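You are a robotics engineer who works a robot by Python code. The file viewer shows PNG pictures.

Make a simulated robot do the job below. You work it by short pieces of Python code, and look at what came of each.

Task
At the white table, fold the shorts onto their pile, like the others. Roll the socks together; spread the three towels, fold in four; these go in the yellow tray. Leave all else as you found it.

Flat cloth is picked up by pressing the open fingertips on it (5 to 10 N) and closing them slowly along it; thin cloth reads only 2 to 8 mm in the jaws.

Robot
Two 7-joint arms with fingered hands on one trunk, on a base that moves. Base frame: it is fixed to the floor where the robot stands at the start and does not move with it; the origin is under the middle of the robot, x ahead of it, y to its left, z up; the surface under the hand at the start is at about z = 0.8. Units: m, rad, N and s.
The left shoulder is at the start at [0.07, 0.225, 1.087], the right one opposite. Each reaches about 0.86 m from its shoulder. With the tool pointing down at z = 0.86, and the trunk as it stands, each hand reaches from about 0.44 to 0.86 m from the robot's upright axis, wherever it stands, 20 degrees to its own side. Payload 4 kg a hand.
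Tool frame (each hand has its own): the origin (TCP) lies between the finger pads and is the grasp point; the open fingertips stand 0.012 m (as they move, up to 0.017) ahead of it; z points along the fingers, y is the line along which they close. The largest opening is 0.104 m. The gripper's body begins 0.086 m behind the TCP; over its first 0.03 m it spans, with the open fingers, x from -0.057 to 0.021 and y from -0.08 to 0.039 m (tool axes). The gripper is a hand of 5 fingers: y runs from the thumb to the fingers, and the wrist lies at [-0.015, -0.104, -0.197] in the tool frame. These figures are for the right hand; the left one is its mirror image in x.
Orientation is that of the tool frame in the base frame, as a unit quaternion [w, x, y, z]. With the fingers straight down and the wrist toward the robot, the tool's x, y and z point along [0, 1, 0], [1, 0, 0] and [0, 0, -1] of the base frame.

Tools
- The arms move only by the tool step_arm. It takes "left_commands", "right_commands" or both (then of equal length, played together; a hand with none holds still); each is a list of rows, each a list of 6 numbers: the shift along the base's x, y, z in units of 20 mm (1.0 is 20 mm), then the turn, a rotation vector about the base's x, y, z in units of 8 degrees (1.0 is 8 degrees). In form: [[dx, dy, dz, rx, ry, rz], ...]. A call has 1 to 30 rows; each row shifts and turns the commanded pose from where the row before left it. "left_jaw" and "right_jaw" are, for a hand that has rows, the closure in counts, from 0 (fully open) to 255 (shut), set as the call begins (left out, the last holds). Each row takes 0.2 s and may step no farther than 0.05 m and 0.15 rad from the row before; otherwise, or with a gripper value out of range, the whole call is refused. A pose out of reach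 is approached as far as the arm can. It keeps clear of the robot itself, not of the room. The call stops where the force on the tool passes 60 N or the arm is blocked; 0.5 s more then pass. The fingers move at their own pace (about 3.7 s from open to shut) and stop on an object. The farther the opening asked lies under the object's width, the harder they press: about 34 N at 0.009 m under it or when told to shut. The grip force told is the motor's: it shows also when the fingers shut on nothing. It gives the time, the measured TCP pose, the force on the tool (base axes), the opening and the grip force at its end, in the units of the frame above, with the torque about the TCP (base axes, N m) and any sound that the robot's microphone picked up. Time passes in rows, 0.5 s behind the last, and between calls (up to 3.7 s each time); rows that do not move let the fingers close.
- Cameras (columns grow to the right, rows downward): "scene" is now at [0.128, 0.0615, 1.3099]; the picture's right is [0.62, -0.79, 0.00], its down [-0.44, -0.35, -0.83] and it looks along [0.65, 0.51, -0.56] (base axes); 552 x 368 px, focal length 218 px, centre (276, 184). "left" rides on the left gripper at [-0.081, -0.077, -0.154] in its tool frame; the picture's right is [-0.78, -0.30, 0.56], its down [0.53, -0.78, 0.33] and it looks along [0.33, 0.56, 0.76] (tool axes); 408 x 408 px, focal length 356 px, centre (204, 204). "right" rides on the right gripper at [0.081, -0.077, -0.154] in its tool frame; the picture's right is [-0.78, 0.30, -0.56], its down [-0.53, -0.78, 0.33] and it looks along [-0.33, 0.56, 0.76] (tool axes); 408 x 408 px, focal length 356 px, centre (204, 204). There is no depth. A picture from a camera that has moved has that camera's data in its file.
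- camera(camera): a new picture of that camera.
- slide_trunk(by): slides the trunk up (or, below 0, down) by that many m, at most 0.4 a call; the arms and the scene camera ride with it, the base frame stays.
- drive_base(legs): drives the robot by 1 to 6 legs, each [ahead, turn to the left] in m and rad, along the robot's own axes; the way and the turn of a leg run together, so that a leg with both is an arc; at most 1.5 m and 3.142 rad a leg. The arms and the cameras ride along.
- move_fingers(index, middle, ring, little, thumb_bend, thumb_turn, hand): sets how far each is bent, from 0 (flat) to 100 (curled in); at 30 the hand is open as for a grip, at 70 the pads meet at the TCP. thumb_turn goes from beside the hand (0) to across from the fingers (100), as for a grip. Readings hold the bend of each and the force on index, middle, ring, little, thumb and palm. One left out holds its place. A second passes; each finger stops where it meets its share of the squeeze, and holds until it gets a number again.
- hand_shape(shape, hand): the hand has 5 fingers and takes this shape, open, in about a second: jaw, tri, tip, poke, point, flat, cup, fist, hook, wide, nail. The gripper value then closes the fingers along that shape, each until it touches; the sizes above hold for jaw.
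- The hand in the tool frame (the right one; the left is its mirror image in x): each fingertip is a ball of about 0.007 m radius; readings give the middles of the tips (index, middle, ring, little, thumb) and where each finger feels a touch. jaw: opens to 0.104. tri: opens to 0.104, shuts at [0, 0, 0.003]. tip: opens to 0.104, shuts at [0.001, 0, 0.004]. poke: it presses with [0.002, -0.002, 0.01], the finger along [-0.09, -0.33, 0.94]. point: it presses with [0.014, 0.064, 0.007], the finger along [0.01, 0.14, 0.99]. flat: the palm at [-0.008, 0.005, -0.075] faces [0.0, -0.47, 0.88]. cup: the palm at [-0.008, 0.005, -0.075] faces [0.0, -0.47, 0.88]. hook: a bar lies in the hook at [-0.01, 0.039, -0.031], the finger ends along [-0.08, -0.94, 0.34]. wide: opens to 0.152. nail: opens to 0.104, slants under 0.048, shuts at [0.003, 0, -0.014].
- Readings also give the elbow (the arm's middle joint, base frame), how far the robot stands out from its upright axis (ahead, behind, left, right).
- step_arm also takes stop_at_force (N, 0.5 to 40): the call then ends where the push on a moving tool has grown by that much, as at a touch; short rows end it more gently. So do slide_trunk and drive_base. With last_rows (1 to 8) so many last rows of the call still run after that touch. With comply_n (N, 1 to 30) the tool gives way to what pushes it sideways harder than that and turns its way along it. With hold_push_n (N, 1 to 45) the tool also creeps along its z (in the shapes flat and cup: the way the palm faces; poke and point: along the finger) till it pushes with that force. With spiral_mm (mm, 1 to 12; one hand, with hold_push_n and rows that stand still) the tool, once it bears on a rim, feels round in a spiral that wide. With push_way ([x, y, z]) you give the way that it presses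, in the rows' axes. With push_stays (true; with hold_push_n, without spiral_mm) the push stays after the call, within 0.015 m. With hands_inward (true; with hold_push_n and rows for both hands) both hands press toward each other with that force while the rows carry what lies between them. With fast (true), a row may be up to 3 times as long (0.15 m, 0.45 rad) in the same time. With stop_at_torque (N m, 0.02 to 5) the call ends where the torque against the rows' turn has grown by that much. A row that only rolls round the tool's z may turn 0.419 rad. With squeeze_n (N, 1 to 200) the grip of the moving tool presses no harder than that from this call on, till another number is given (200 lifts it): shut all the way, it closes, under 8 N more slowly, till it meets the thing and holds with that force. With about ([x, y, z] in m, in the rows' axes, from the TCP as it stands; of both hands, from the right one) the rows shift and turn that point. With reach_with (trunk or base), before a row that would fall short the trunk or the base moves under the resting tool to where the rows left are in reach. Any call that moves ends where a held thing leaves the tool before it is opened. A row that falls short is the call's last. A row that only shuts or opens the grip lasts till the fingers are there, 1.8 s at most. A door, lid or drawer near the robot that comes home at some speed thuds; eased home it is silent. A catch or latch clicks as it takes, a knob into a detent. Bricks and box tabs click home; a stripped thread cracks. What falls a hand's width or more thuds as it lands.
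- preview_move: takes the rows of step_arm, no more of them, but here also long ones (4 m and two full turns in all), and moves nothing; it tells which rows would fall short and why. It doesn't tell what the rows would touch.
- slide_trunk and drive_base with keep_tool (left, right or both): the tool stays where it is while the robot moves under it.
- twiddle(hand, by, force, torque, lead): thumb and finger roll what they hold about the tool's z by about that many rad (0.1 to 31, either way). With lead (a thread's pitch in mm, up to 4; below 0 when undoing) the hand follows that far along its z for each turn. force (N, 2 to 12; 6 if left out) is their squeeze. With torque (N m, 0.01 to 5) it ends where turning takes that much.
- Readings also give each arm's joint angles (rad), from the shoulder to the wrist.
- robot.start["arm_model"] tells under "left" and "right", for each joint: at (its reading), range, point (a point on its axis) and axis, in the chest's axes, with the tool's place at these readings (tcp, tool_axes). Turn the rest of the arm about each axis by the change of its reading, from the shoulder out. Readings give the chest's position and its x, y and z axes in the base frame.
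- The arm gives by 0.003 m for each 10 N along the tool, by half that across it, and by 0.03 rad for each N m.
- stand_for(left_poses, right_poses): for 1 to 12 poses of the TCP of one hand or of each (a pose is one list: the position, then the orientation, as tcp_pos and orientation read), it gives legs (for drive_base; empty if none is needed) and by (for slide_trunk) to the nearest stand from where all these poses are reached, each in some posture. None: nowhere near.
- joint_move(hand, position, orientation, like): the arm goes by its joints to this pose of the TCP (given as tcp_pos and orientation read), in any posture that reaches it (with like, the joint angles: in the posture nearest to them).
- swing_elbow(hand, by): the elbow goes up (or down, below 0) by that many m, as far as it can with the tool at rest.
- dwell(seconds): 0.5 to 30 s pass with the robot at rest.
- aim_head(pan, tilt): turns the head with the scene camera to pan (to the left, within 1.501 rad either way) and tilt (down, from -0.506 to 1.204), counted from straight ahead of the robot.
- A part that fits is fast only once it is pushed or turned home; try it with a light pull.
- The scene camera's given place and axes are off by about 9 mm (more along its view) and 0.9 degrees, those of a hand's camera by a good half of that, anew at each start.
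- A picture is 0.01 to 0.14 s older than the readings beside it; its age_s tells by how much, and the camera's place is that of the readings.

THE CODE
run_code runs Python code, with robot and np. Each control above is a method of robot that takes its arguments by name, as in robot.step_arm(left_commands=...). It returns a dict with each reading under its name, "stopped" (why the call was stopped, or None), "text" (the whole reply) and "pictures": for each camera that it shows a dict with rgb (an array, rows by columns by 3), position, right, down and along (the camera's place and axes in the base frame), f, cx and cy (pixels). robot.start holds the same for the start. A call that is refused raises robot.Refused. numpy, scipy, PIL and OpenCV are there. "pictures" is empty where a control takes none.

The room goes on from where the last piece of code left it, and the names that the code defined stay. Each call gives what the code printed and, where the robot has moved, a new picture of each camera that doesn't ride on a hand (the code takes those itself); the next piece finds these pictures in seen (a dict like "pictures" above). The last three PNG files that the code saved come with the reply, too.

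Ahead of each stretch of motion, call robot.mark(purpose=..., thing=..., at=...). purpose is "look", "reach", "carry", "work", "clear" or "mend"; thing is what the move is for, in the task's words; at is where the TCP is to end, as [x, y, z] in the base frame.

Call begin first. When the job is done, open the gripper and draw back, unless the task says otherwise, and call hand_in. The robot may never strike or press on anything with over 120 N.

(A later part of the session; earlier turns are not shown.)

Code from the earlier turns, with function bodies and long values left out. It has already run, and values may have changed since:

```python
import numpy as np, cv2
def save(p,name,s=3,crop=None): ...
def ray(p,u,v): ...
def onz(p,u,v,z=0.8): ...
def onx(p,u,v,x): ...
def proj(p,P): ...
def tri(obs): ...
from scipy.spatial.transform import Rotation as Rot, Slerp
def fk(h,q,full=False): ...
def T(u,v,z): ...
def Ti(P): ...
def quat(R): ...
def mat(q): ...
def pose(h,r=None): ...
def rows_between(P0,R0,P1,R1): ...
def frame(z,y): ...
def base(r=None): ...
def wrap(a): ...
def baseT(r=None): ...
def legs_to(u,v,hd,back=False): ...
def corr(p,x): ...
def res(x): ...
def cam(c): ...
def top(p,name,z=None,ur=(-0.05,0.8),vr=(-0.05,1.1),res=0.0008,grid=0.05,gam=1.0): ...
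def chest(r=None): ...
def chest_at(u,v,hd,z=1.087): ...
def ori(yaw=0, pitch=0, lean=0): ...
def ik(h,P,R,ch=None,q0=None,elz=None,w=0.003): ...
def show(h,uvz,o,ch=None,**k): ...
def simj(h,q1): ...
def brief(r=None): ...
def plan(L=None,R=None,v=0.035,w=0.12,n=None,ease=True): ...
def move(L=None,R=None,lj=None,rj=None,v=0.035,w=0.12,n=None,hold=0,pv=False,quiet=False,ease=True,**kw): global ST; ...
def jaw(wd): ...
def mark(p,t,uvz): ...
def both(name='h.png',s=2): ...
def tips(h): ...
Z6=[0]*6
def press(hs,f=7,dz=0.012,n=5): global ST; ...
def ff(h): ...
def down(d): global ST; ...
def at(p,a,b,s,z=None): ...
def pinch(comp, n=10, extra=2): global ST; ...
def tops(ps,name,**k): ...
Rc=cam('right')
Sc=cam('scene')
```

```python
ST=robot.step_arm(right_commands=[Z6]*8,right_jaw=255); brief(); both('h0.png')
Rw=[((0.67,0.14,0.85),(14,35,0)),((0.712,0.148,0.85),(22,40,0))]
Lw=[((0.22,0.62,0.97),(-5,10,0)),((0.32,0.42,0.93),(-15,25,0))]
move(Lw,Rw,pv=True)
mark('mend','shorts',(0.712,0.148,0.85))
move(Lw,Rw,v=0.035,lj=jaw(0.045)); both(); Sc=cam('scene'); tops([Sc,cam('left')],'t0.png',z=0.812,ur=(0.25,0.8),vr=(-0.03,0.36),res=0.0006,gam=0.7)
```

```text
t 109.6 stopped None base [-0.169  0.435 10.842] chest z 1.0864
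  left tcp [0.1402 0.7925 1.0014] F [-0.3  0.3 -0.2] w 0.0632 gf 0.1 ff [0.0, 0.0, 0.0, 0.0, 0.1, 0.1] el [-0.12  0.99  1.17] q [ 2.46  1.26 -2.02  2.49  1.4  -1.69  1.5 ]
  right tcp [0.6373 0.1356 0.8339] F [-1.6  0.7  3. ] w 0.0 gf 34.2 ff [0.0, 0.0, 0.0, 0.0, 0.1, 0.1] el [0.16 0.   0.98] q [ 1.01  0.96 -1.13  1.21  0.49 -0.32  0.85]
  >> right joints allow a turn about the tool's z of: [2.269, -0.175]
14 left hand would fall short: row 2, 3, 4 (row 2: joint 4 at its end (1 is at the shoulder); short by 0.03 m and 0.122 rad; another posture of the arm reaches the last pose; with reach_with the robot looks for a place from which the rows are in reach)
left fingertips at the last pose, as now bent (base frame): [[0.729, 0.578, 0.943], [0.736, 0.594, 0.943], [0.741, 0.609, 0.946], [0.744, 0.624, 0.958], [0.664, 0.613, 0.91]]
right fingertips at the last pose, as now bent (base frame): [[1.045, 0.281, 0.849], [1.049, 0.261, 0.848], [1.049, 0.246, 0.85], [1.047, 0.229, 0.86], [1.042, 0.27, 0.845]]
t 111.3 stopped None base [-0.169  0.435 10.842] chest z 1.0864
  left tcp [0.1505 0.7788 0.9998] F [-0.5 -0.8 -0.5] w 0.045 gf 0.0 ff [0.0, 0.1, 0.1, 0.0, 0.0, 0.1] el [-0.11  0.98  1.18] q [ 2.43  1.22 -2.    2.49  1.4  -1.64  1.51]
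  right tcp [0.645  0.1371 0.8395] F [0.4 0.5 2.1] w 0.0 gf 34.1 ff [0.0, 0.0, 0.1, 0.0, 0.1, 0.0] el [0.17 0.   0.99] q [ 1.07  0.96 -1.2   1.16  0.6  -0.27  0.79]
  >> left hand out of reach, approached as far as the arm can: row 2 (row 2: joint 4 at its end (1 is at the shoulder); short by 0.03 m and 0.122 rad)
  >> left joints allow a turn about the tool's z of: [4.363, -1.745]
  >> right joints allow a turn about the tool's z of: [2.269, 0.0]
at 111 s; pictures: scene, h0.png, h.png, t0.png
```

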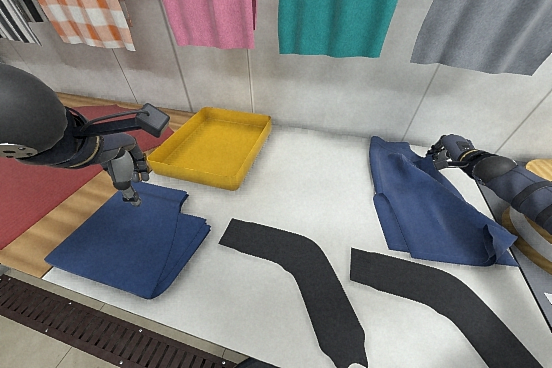

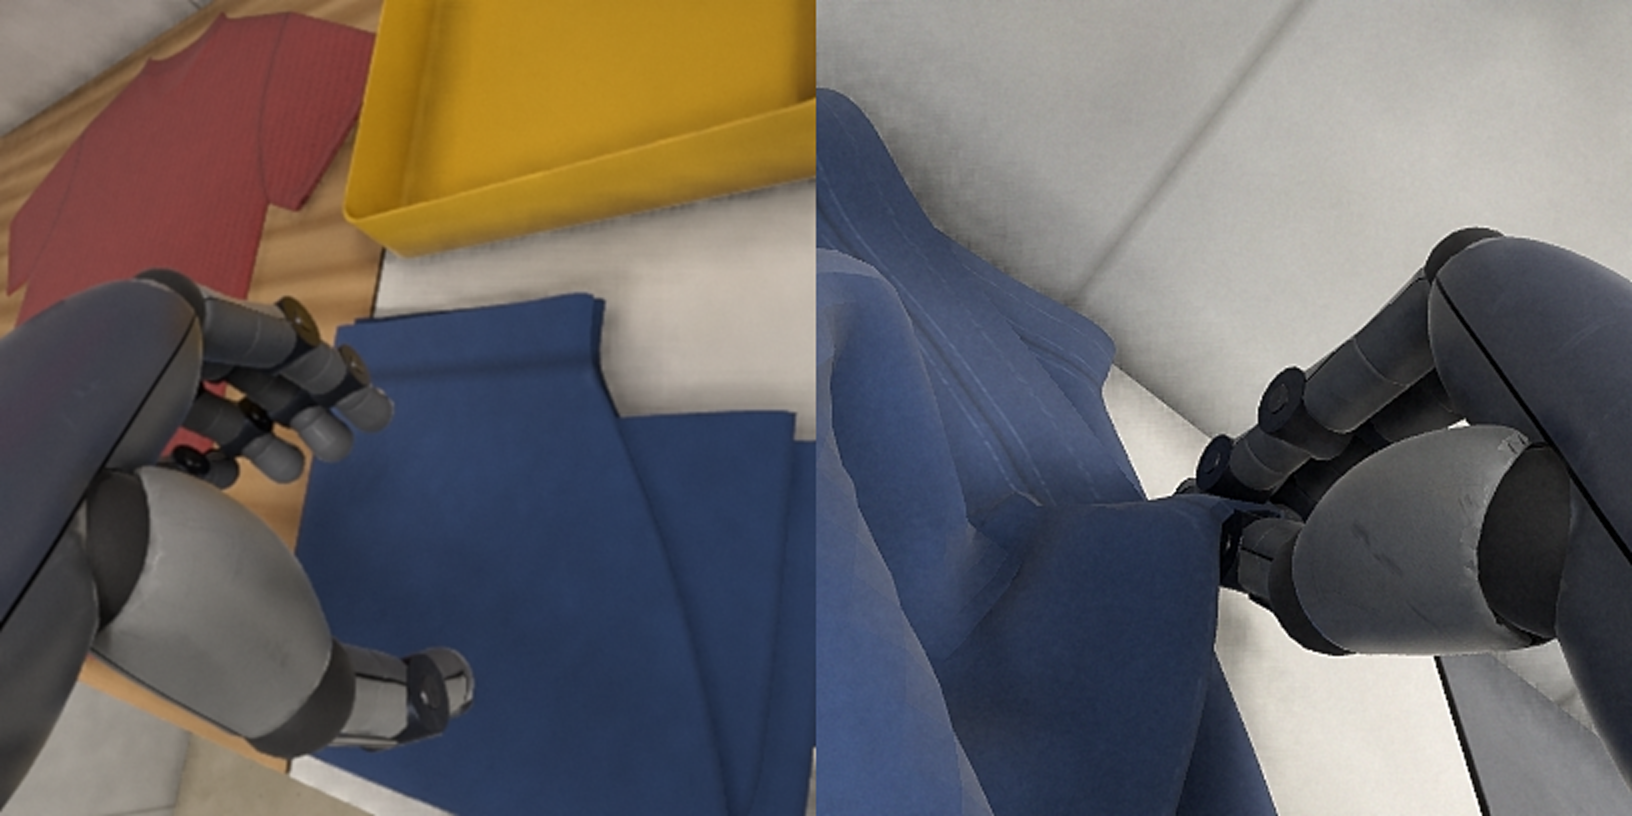

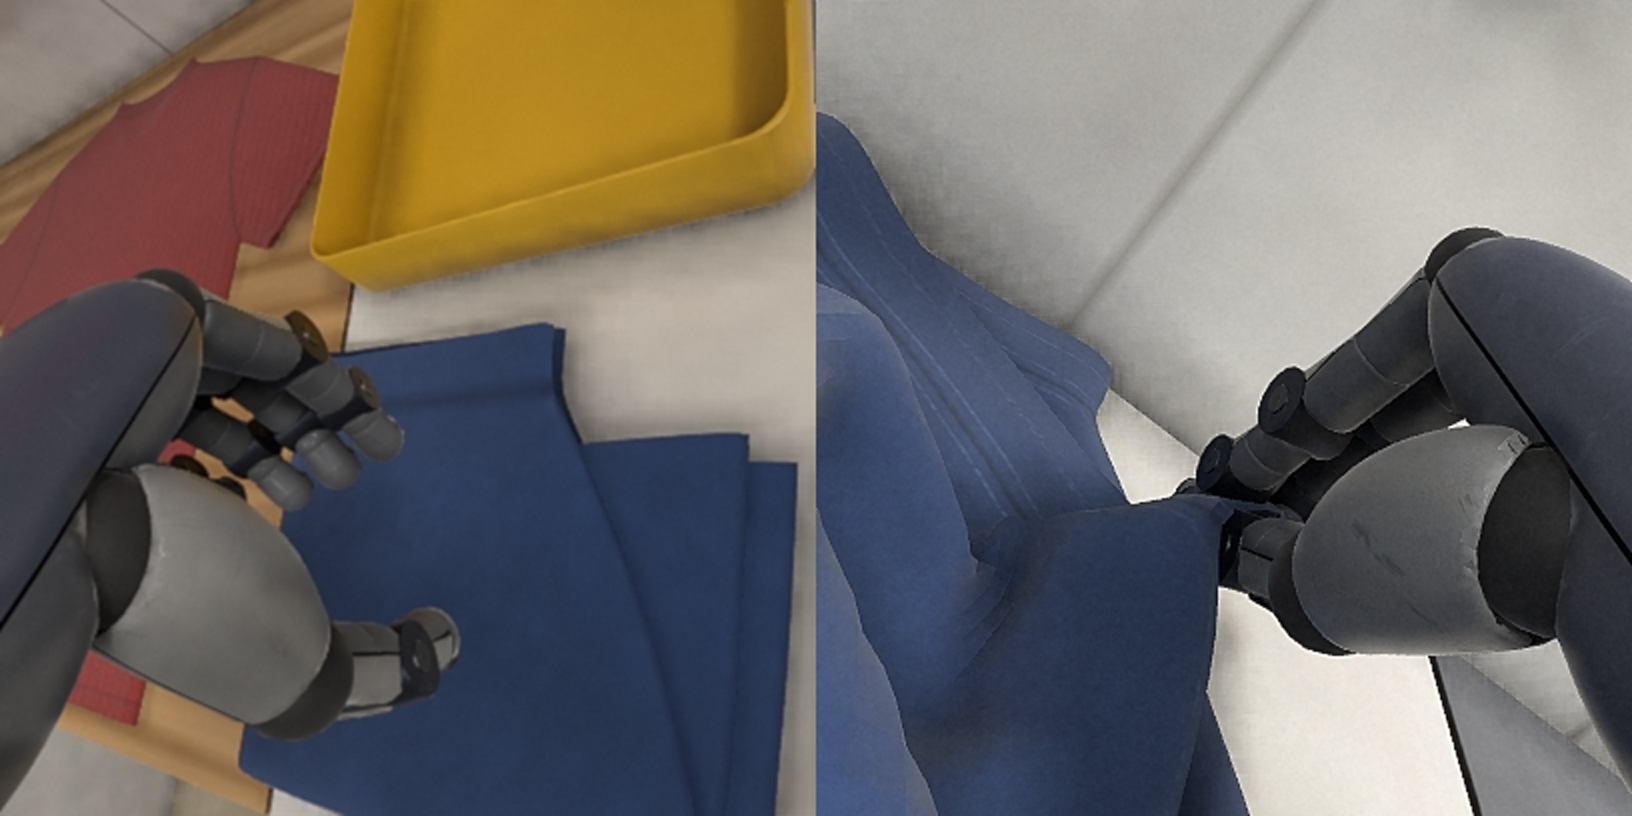

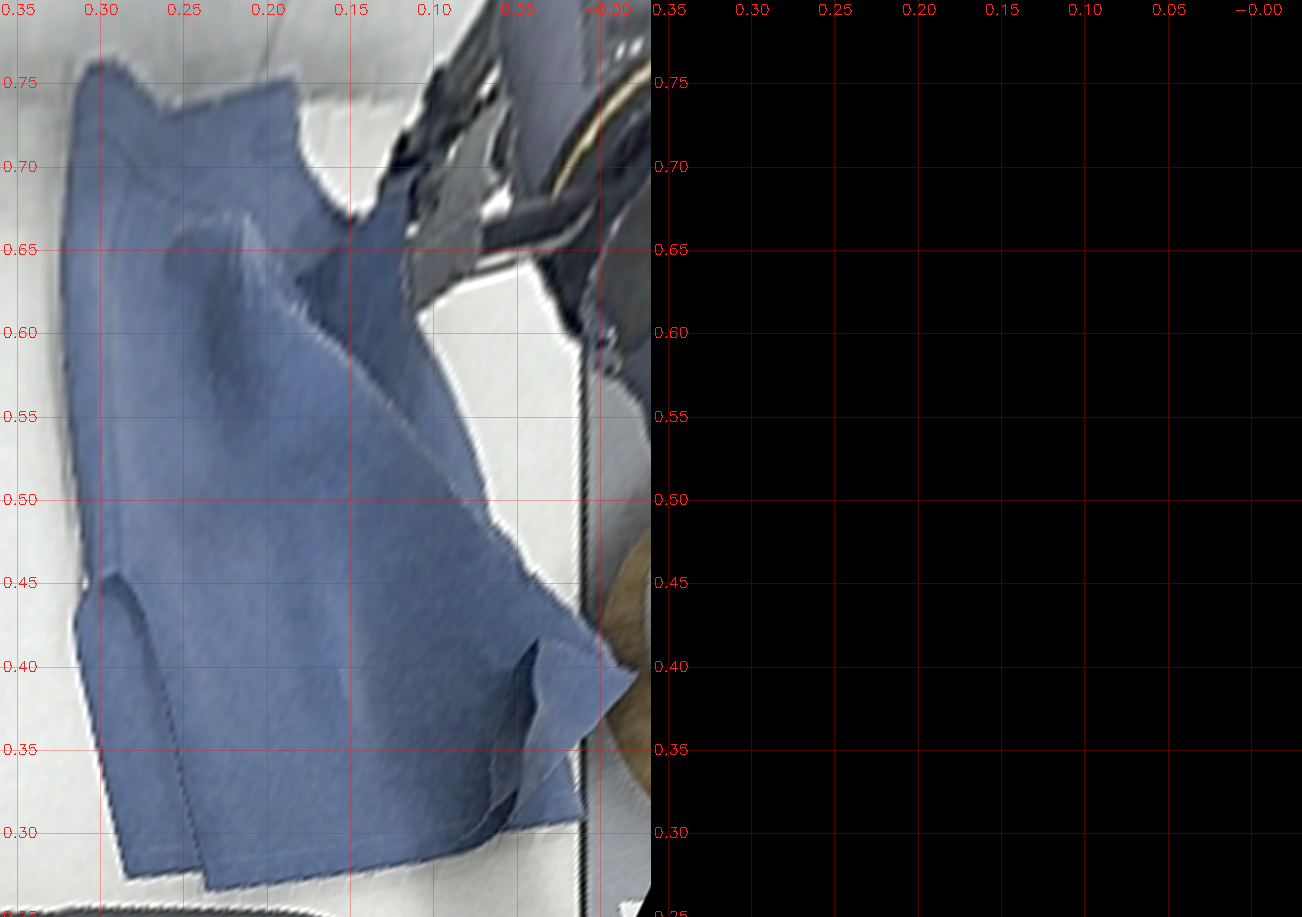

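```python
def go(L=None,R=None,**k):
    rows=plan(L,R,k.get('v',0.035),k.get('w',0.12),k.get('n'),k.get('ease',True))
    N=len(next(iter(rows.values())))
    if N>30:
        g=int(np.ceil(N/30)); 
        def merge(x):
            out=[]
            for i in range(0,N,g):
                c=np.array(x[i:i+g]); r=Rot.identity()
                for w_ in c[:,3:]: r=Rot.from_rotvec(w_*np.radians(8))*r
                out.append(list(c[:,:3].sum(0))+list(r.as_rotvec()/np.radians(8)))
            return out
        rows={a:merge(x) for a,x in rows.items()}
    t=robot.preview_move(**rows)['text']
    if 'fall short' in t:
        print('NOT MOVED:',t); raise RuntimeError('short')
    move(L,R,**k)
Rw=[((0.675,0.141,0.85),(14,35,0)),((0.712,0.148,0.85),(22,40,0))]
Lw=[((0.29,0.68,0.965),(5,5,0)),((0.33,0.42,0.93),(-15,25,0))]
go(Lw,Rw,v=0.035,lj=jaw(0.045)); both(); Sc=cam('scene'); tops([Sc,cam('left')],'t0.png',z=0.812,ur=(0.25,0.8),vr=(-0.03,0.36),res=0.0006,gam=0.7)
```

```text
t 114.6 stopped None base [-0.169  0.435 10.842] chest z 1.0864
  left tcp [0.33   0.4202 0.9303] F [-0.9 -0.3  1.3] w 0.045 gf 0.2 ff [0.0, 0.0, 0.0, 0.0, 0.0, 0.0] el [0.16 0.77 1.18] q [ 1.87  0.2  -1.92  2.06  0.54 -1.19  1.82]
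  right tcp [0.71   0.1481 0.8513] F [0.9 2.5 3.2] w 0.0 gf 34.3 ff [0.0, 0.1, 0.1, 0.1, 0.0, 0.0] el [0.24 0.1  1.04] q [ 1.45  0.62 -2.25  0.46  0.94  0.46  1.14]
  >> left joints allow a turn about the tool's z of: [2.443, -1.571]
  >> right joints allow a turn about the tool's z of: [0.175, 0.0]
at 115 s; pictures: scene, h.png, t0.png
```

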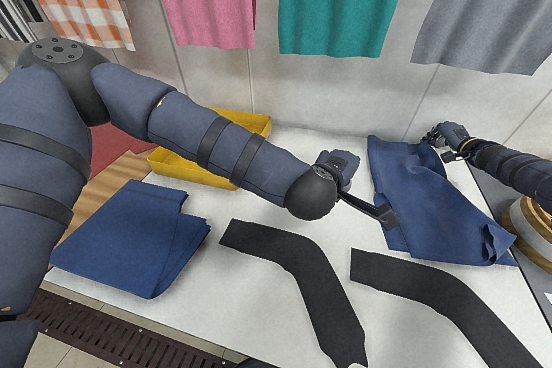

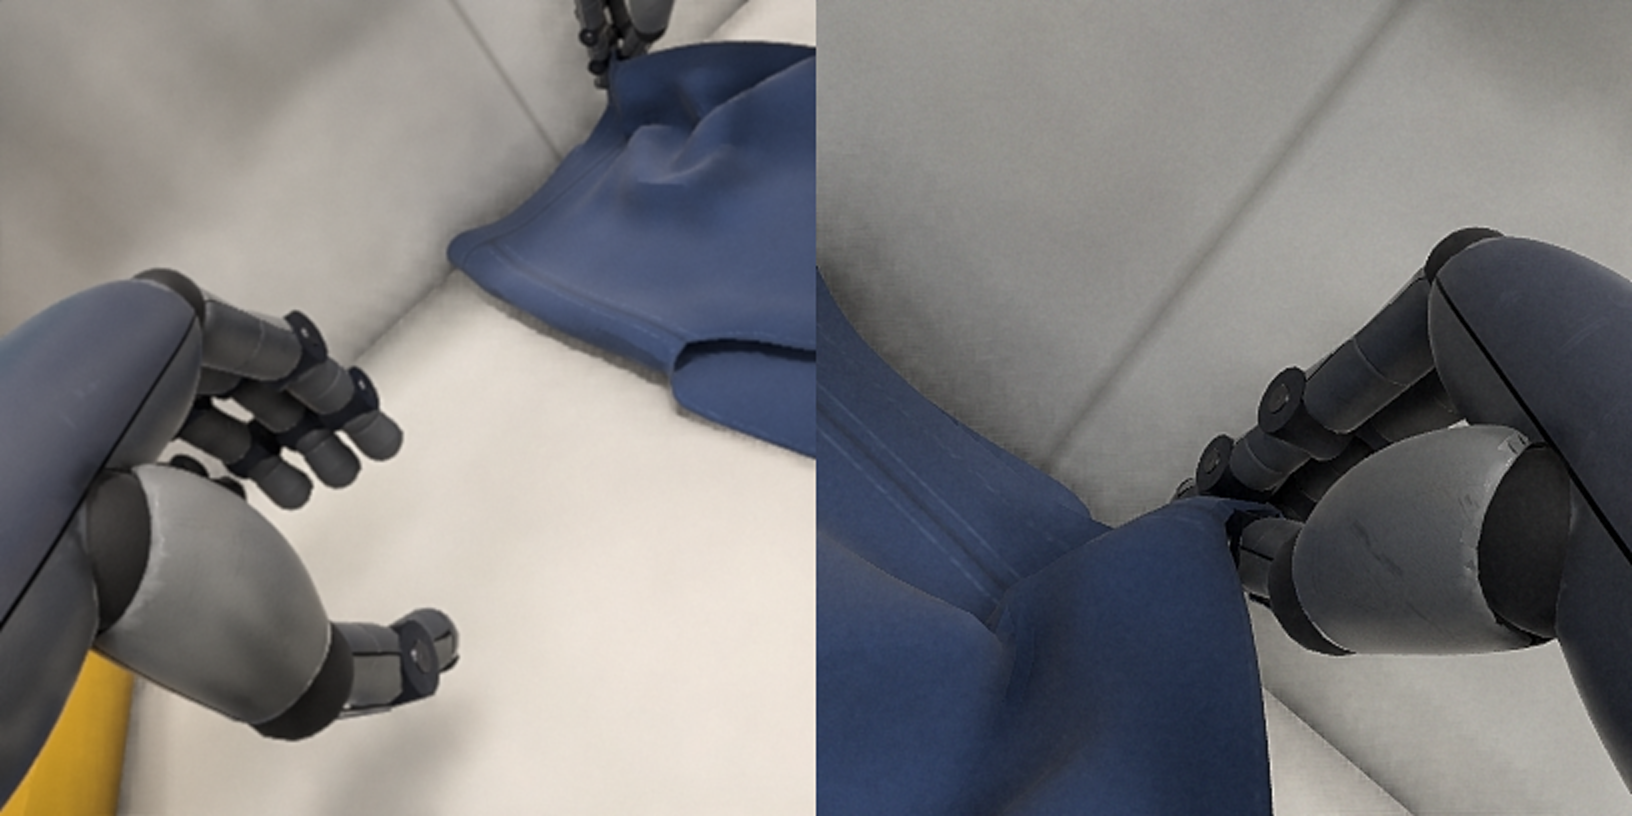

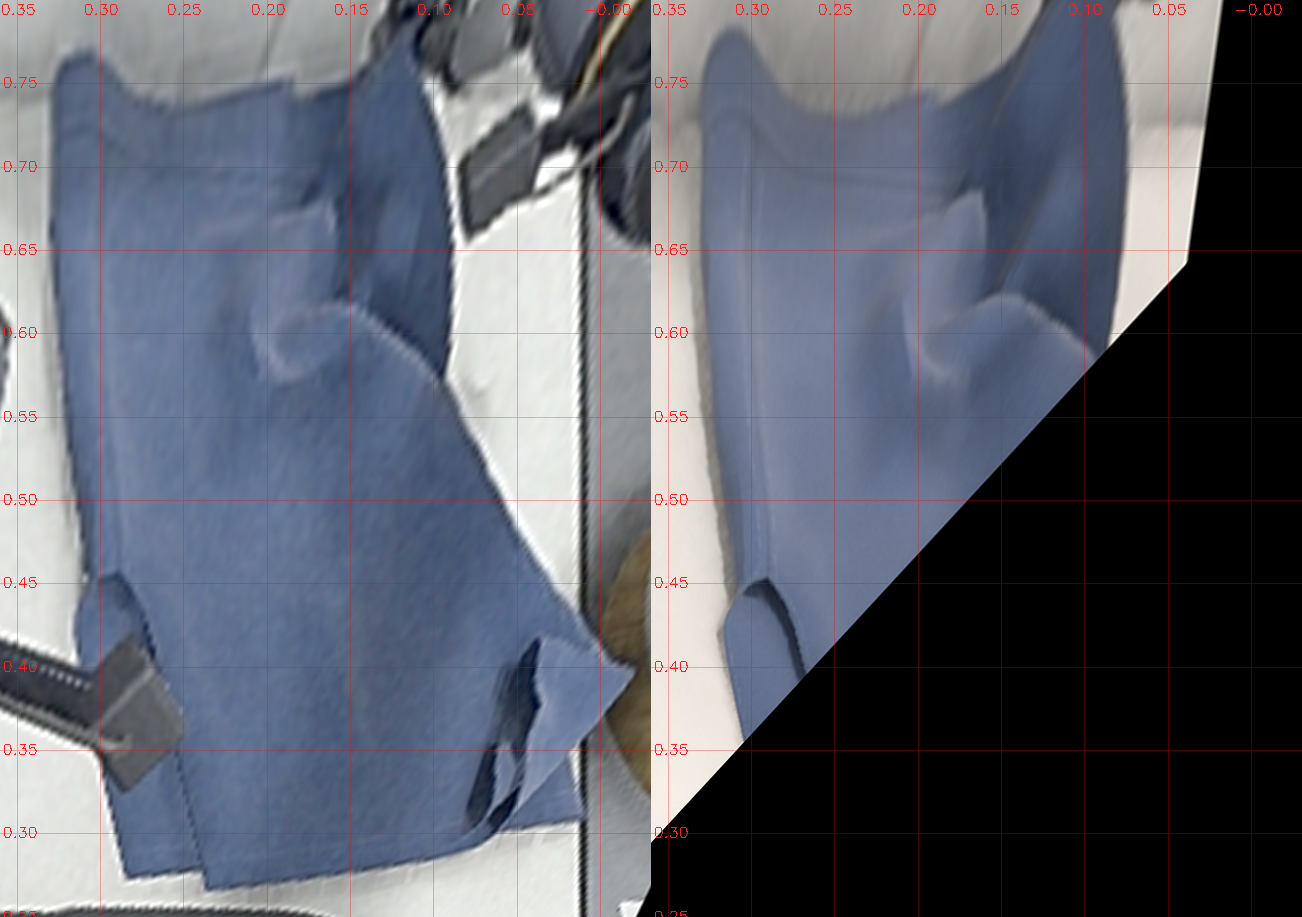

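```python
Lc=cam('left'); Sc=cam('scene')
save(Sc,'s0.png',12,crop=(350,120,530,280)); save(Lc,'left.png',6,crop=(200,0,408,260))
```

```text
at 115 s; pictures: left.png
```

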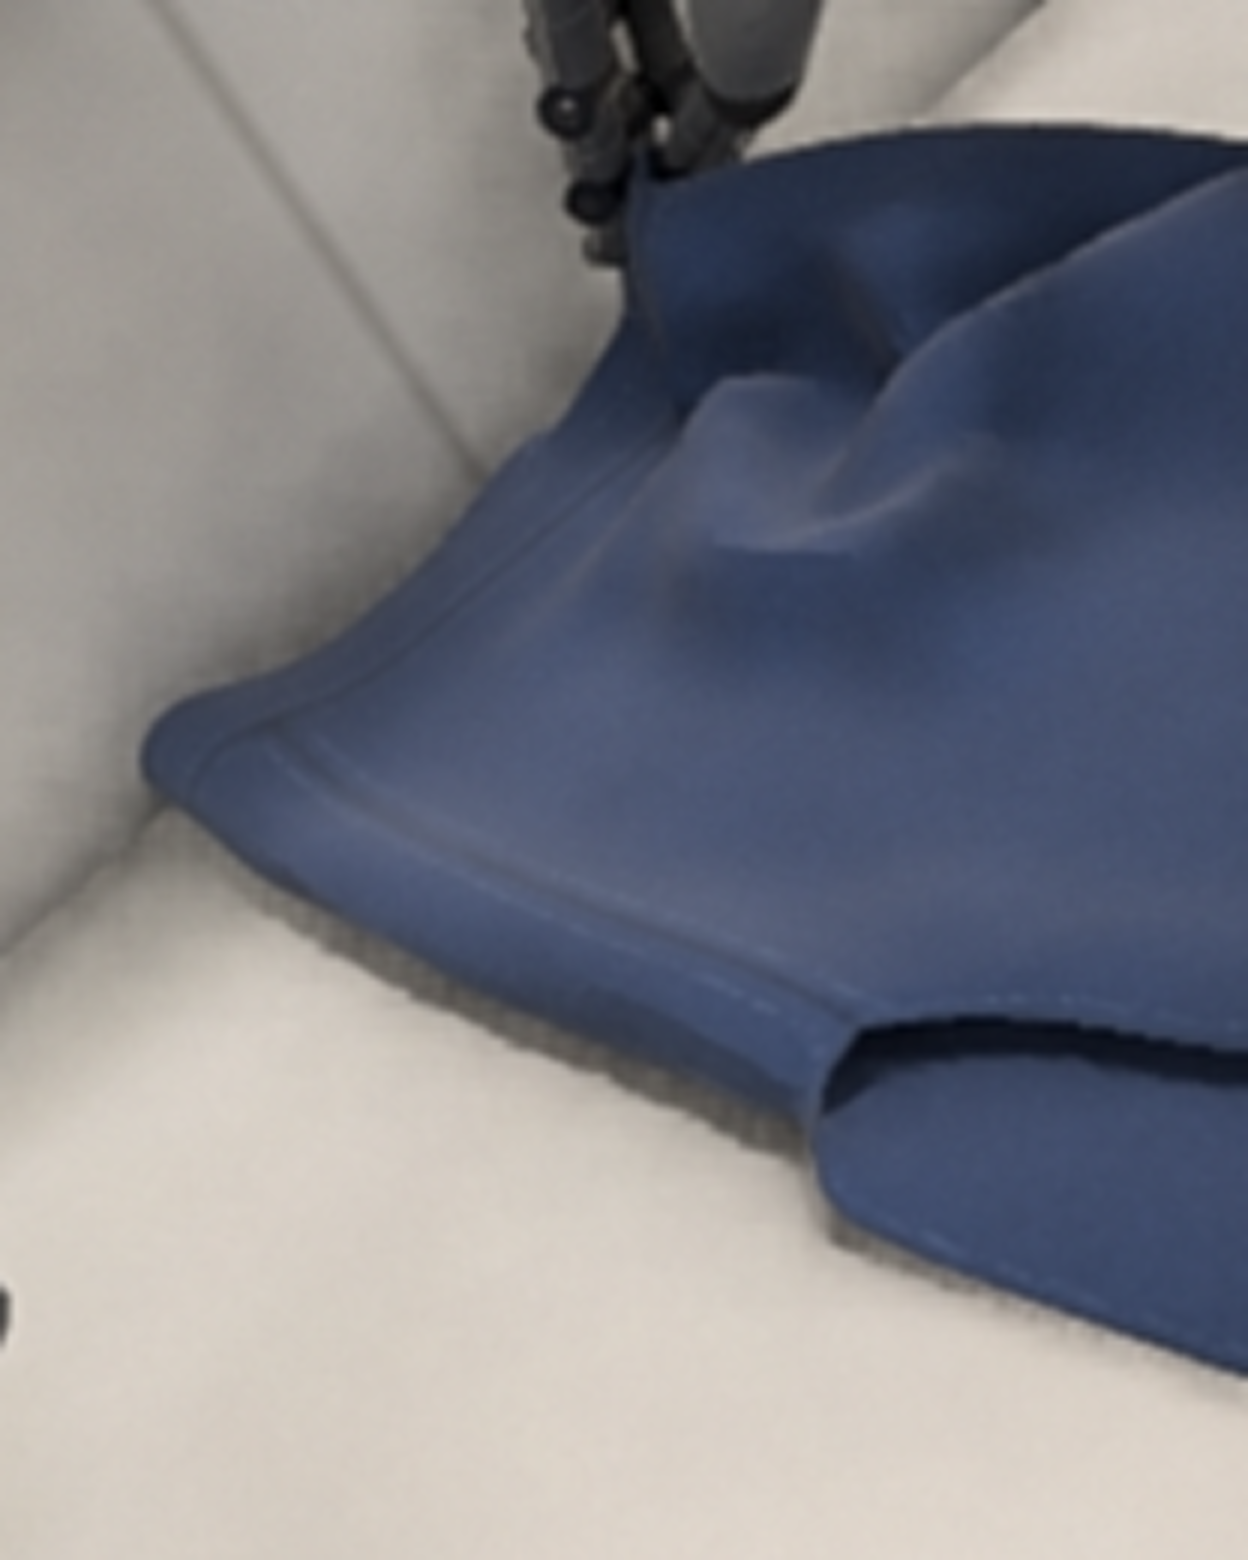

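```python
mark('mend','shorts',(0.712,0.16,0.93))
go(R=[((0.712,0.16,0.93),(22,35,0))],v=0.02)
both(); Sc=cam('scene'); tops([Sc,cam('left')],'t0.png',z=0.812,ur=(0.25,0.8),vr=(-0.03,0.36),res=0.0006,gam=0.7)
```

```text
t 116.7 stopped None base [-0.169  0.435 10.842] chest z 1.0873
  left tcp [0.33   0.4203 0.9301] F [-1.1 -0.6  0.8] w 0.045 gf 0.0 ff [0.1, 0.1, 0.1, 0.1, 0.0, 0.0] el [0.16 0.77 1.18] q [ 1.87  0.2  -1.92  2.06  0.53 -1.19  1.82]
  right tcp [0.7134 0.1591 0.9293] F [-1.3  1.   1. ] w 0.0 gf 34.5 ff [0.0, 0.0, 0.0, 0.0, 0.0, 0.0] el [0.24 0.09 1.1 ] q [ 1.68  0.65 -2.33  0.59  0.5   0.38  1.6 ]
  >> right joints allow a turn about the tool's z of: [1.745, -0.175]
at 117 s; pictures: scene, h.png, t0.png
```

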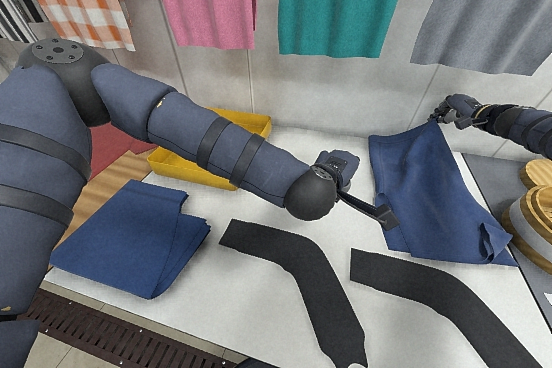

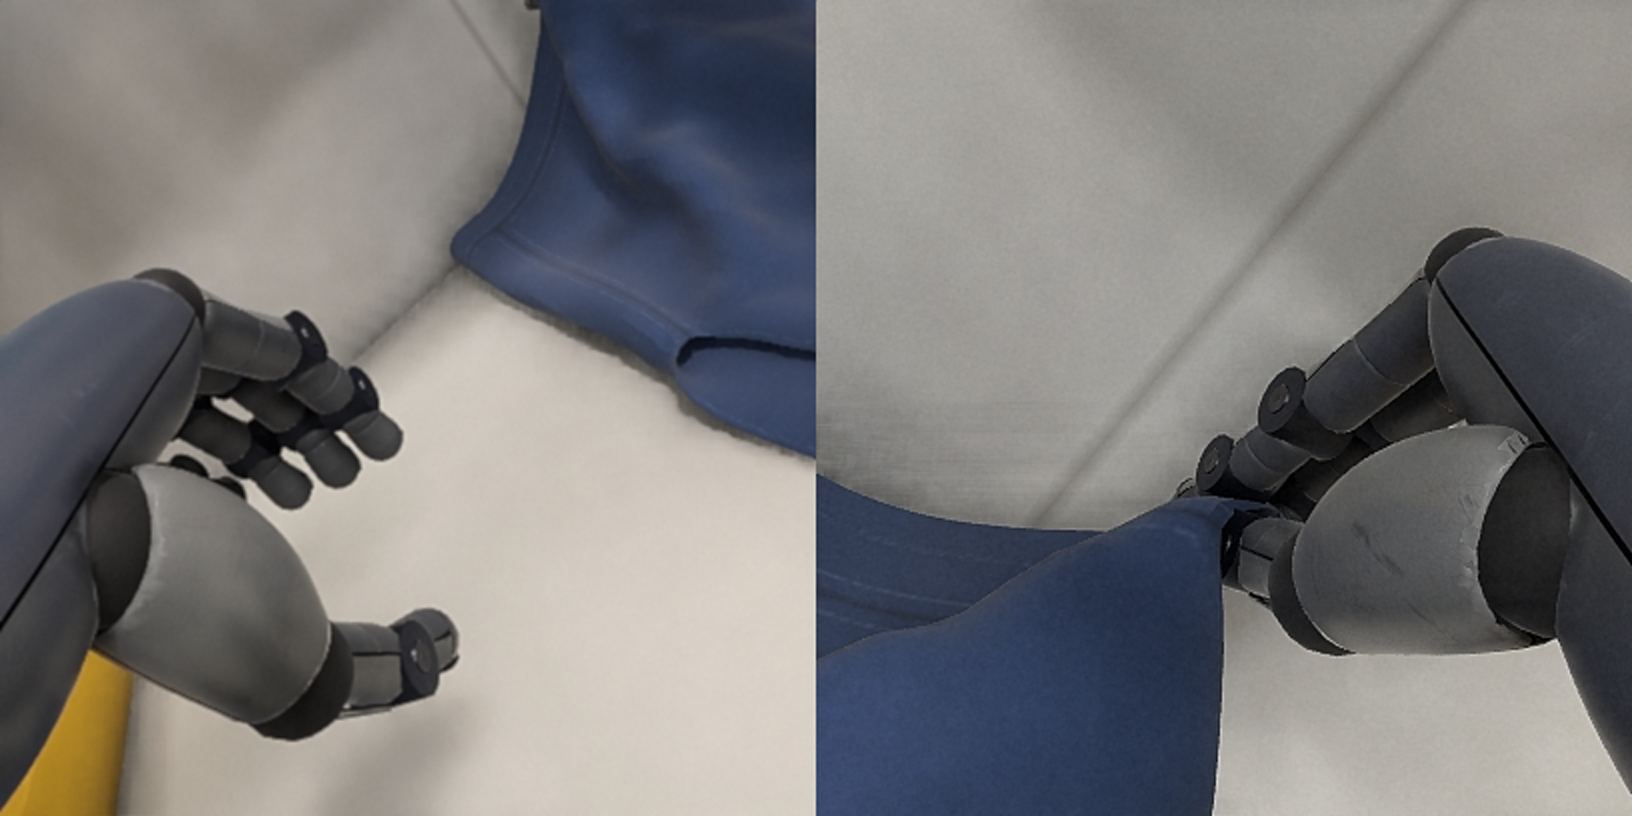

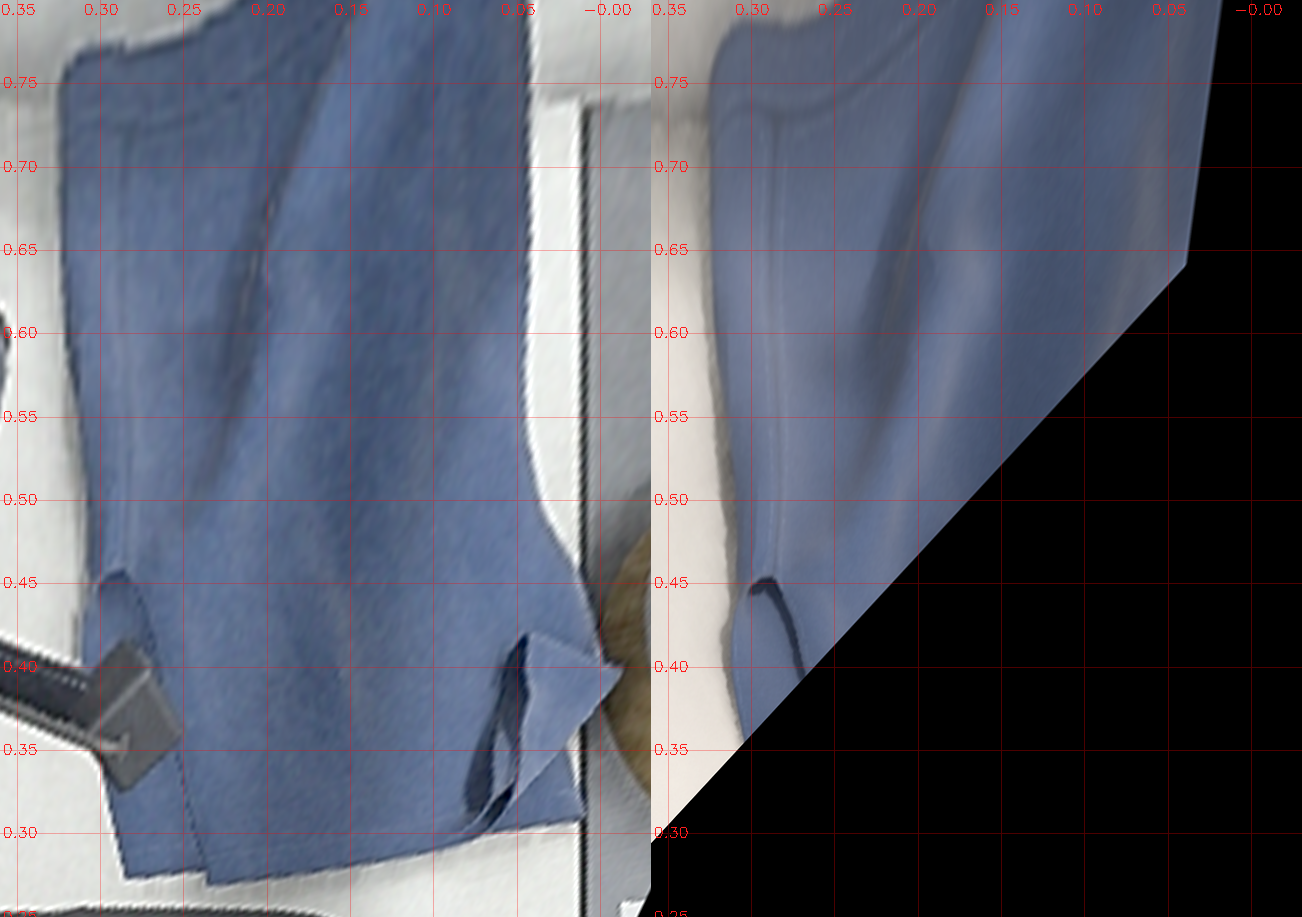

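```python
mark('mend','shorts',(0.71,0.30,0.975))
go(R=[((0.712,0.22,0.965),(20,40,0)),((0.71,0.31,0.975),(18,42,10))],v=0.02)
both(); Sc=cam('scene'); tops([Sc,cam('left')],'t0.png',z=0.812,ur=(0.25,0.8),vr=(-0.03,0.42),res=0.0006,gam=0.7)
```

```text
t 119.2 stopped None base [-0.169  0.435 10.842] chest z 1.0865
  left tcp [0.33   0.4204 0.9304] F [-0.9  0.3  0.3] w 0.045 gf 0.0 ff [0.0, 0.0, 0.0, 0.1, 0.1, 0.0] el [0.16 0.77 1.18] q [ 1.87  0.2  -1.92  2.06  0.54 -1.19  1.82]
  right tcp [0.7113 0.3103 0.9748] F [-1.3  0.3  2.2] w 0.0 gf 34.2 ff [0.0, 0.1, 0.0, 0.0, 0.0, 0.1] el [0.25 0.11 1.1 ] q [ 1.64  0.61 -1.87  1.    0.27 -0.25  1.36]
  >> right joints allow a turn about the tool's z of: [1.745, -0.873]
at 119 s; pictures: scene, h.png, t0.png
```

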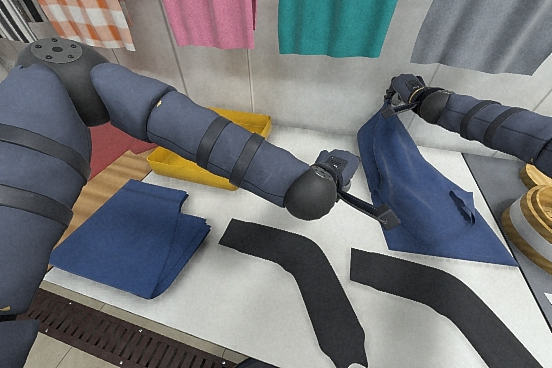

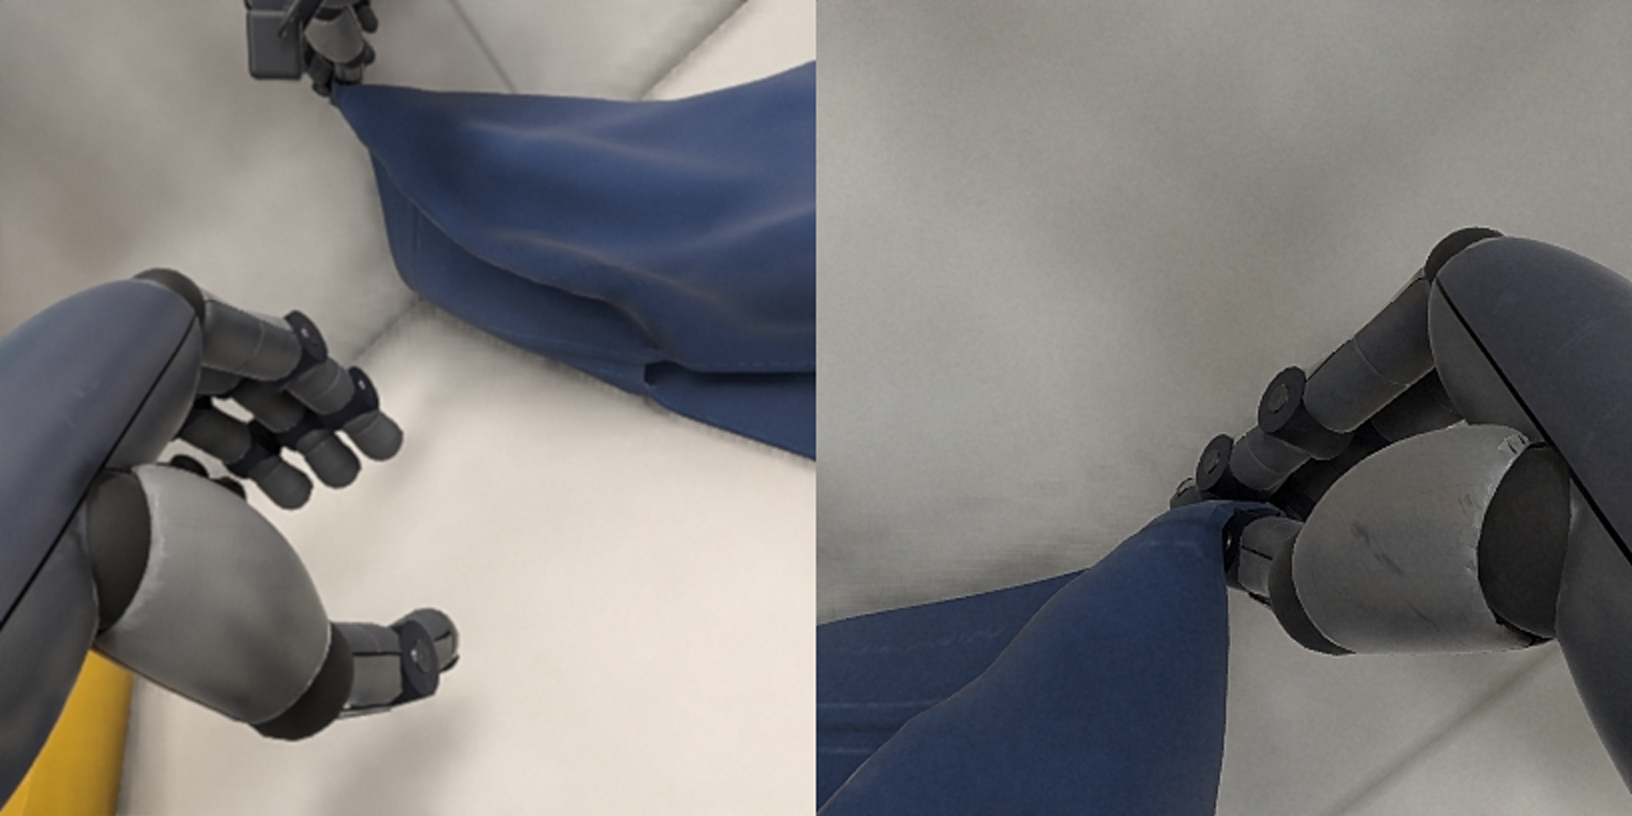

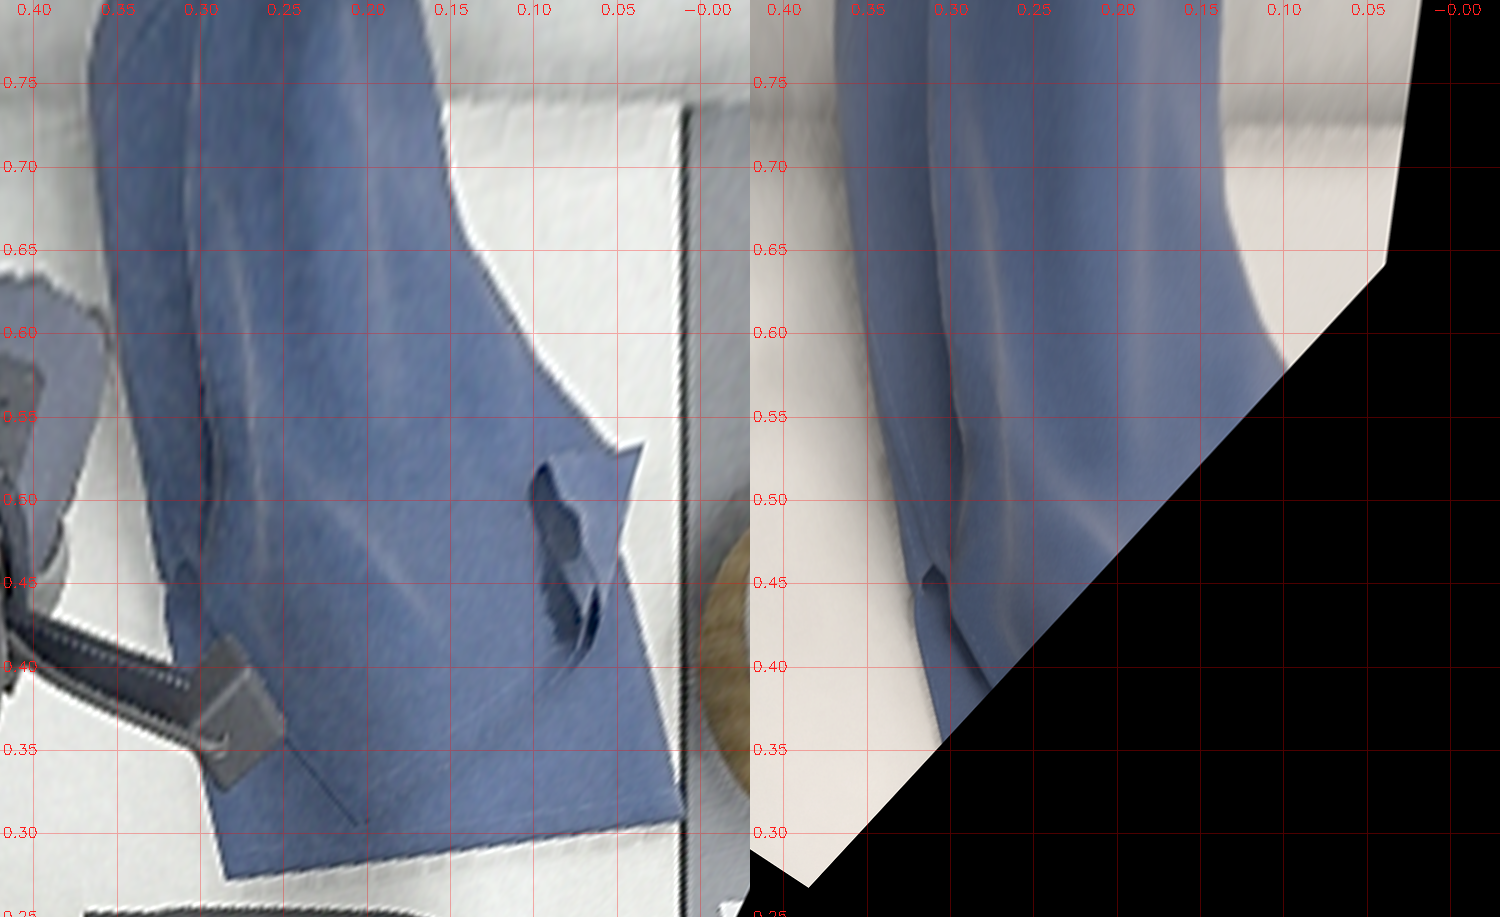

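```python
mark('mend','shorts',(0.705,0.195,0.85))
go(R=[((0.705,0.235,0.935),(20,42,0)),((0.705,0.195,0.85),(20,42,-5))],v=0.02)
both(); Sc=cam('scene'); tops([Sc,cam('left')],'t0.png',z=0.812,ur=(0.25,0.8),vr=(-0.03,0.42),res=0.0006,gam=0.7)
```

```text
t 121.7 stopped None base [-0.169  0.435 10.842] chest z 1.0865
  left tcp [0.3301 0.4204 0.9301] F [-0.9  0.5  0.7] w 0.045 gf 0.0 ff [0.0, 0.1, 0.0, 0.1, 0.1, 0.0] el [0.16 0.77 1.18] q [ 1.87  0.2  -1.92  2.06  0.54 -1.19  1.82]
  right tcp [0.7044 0.1943 0.8493] F [-2.   1.9  3.6] w 0.0 gf 34.1 ff [0.1, 0.1, 0.0, 0.0, 0.0, 0.0] el [0.22 0.08 1.  ] q [ 1.25  0.7  -1.49  0.68  0.26  0.21  1.3 ]
  >> right joints allow a turn about the tool's z of: [1.92, -0.349]
at 122 s; pictures: scene, h.png, t0.png
```

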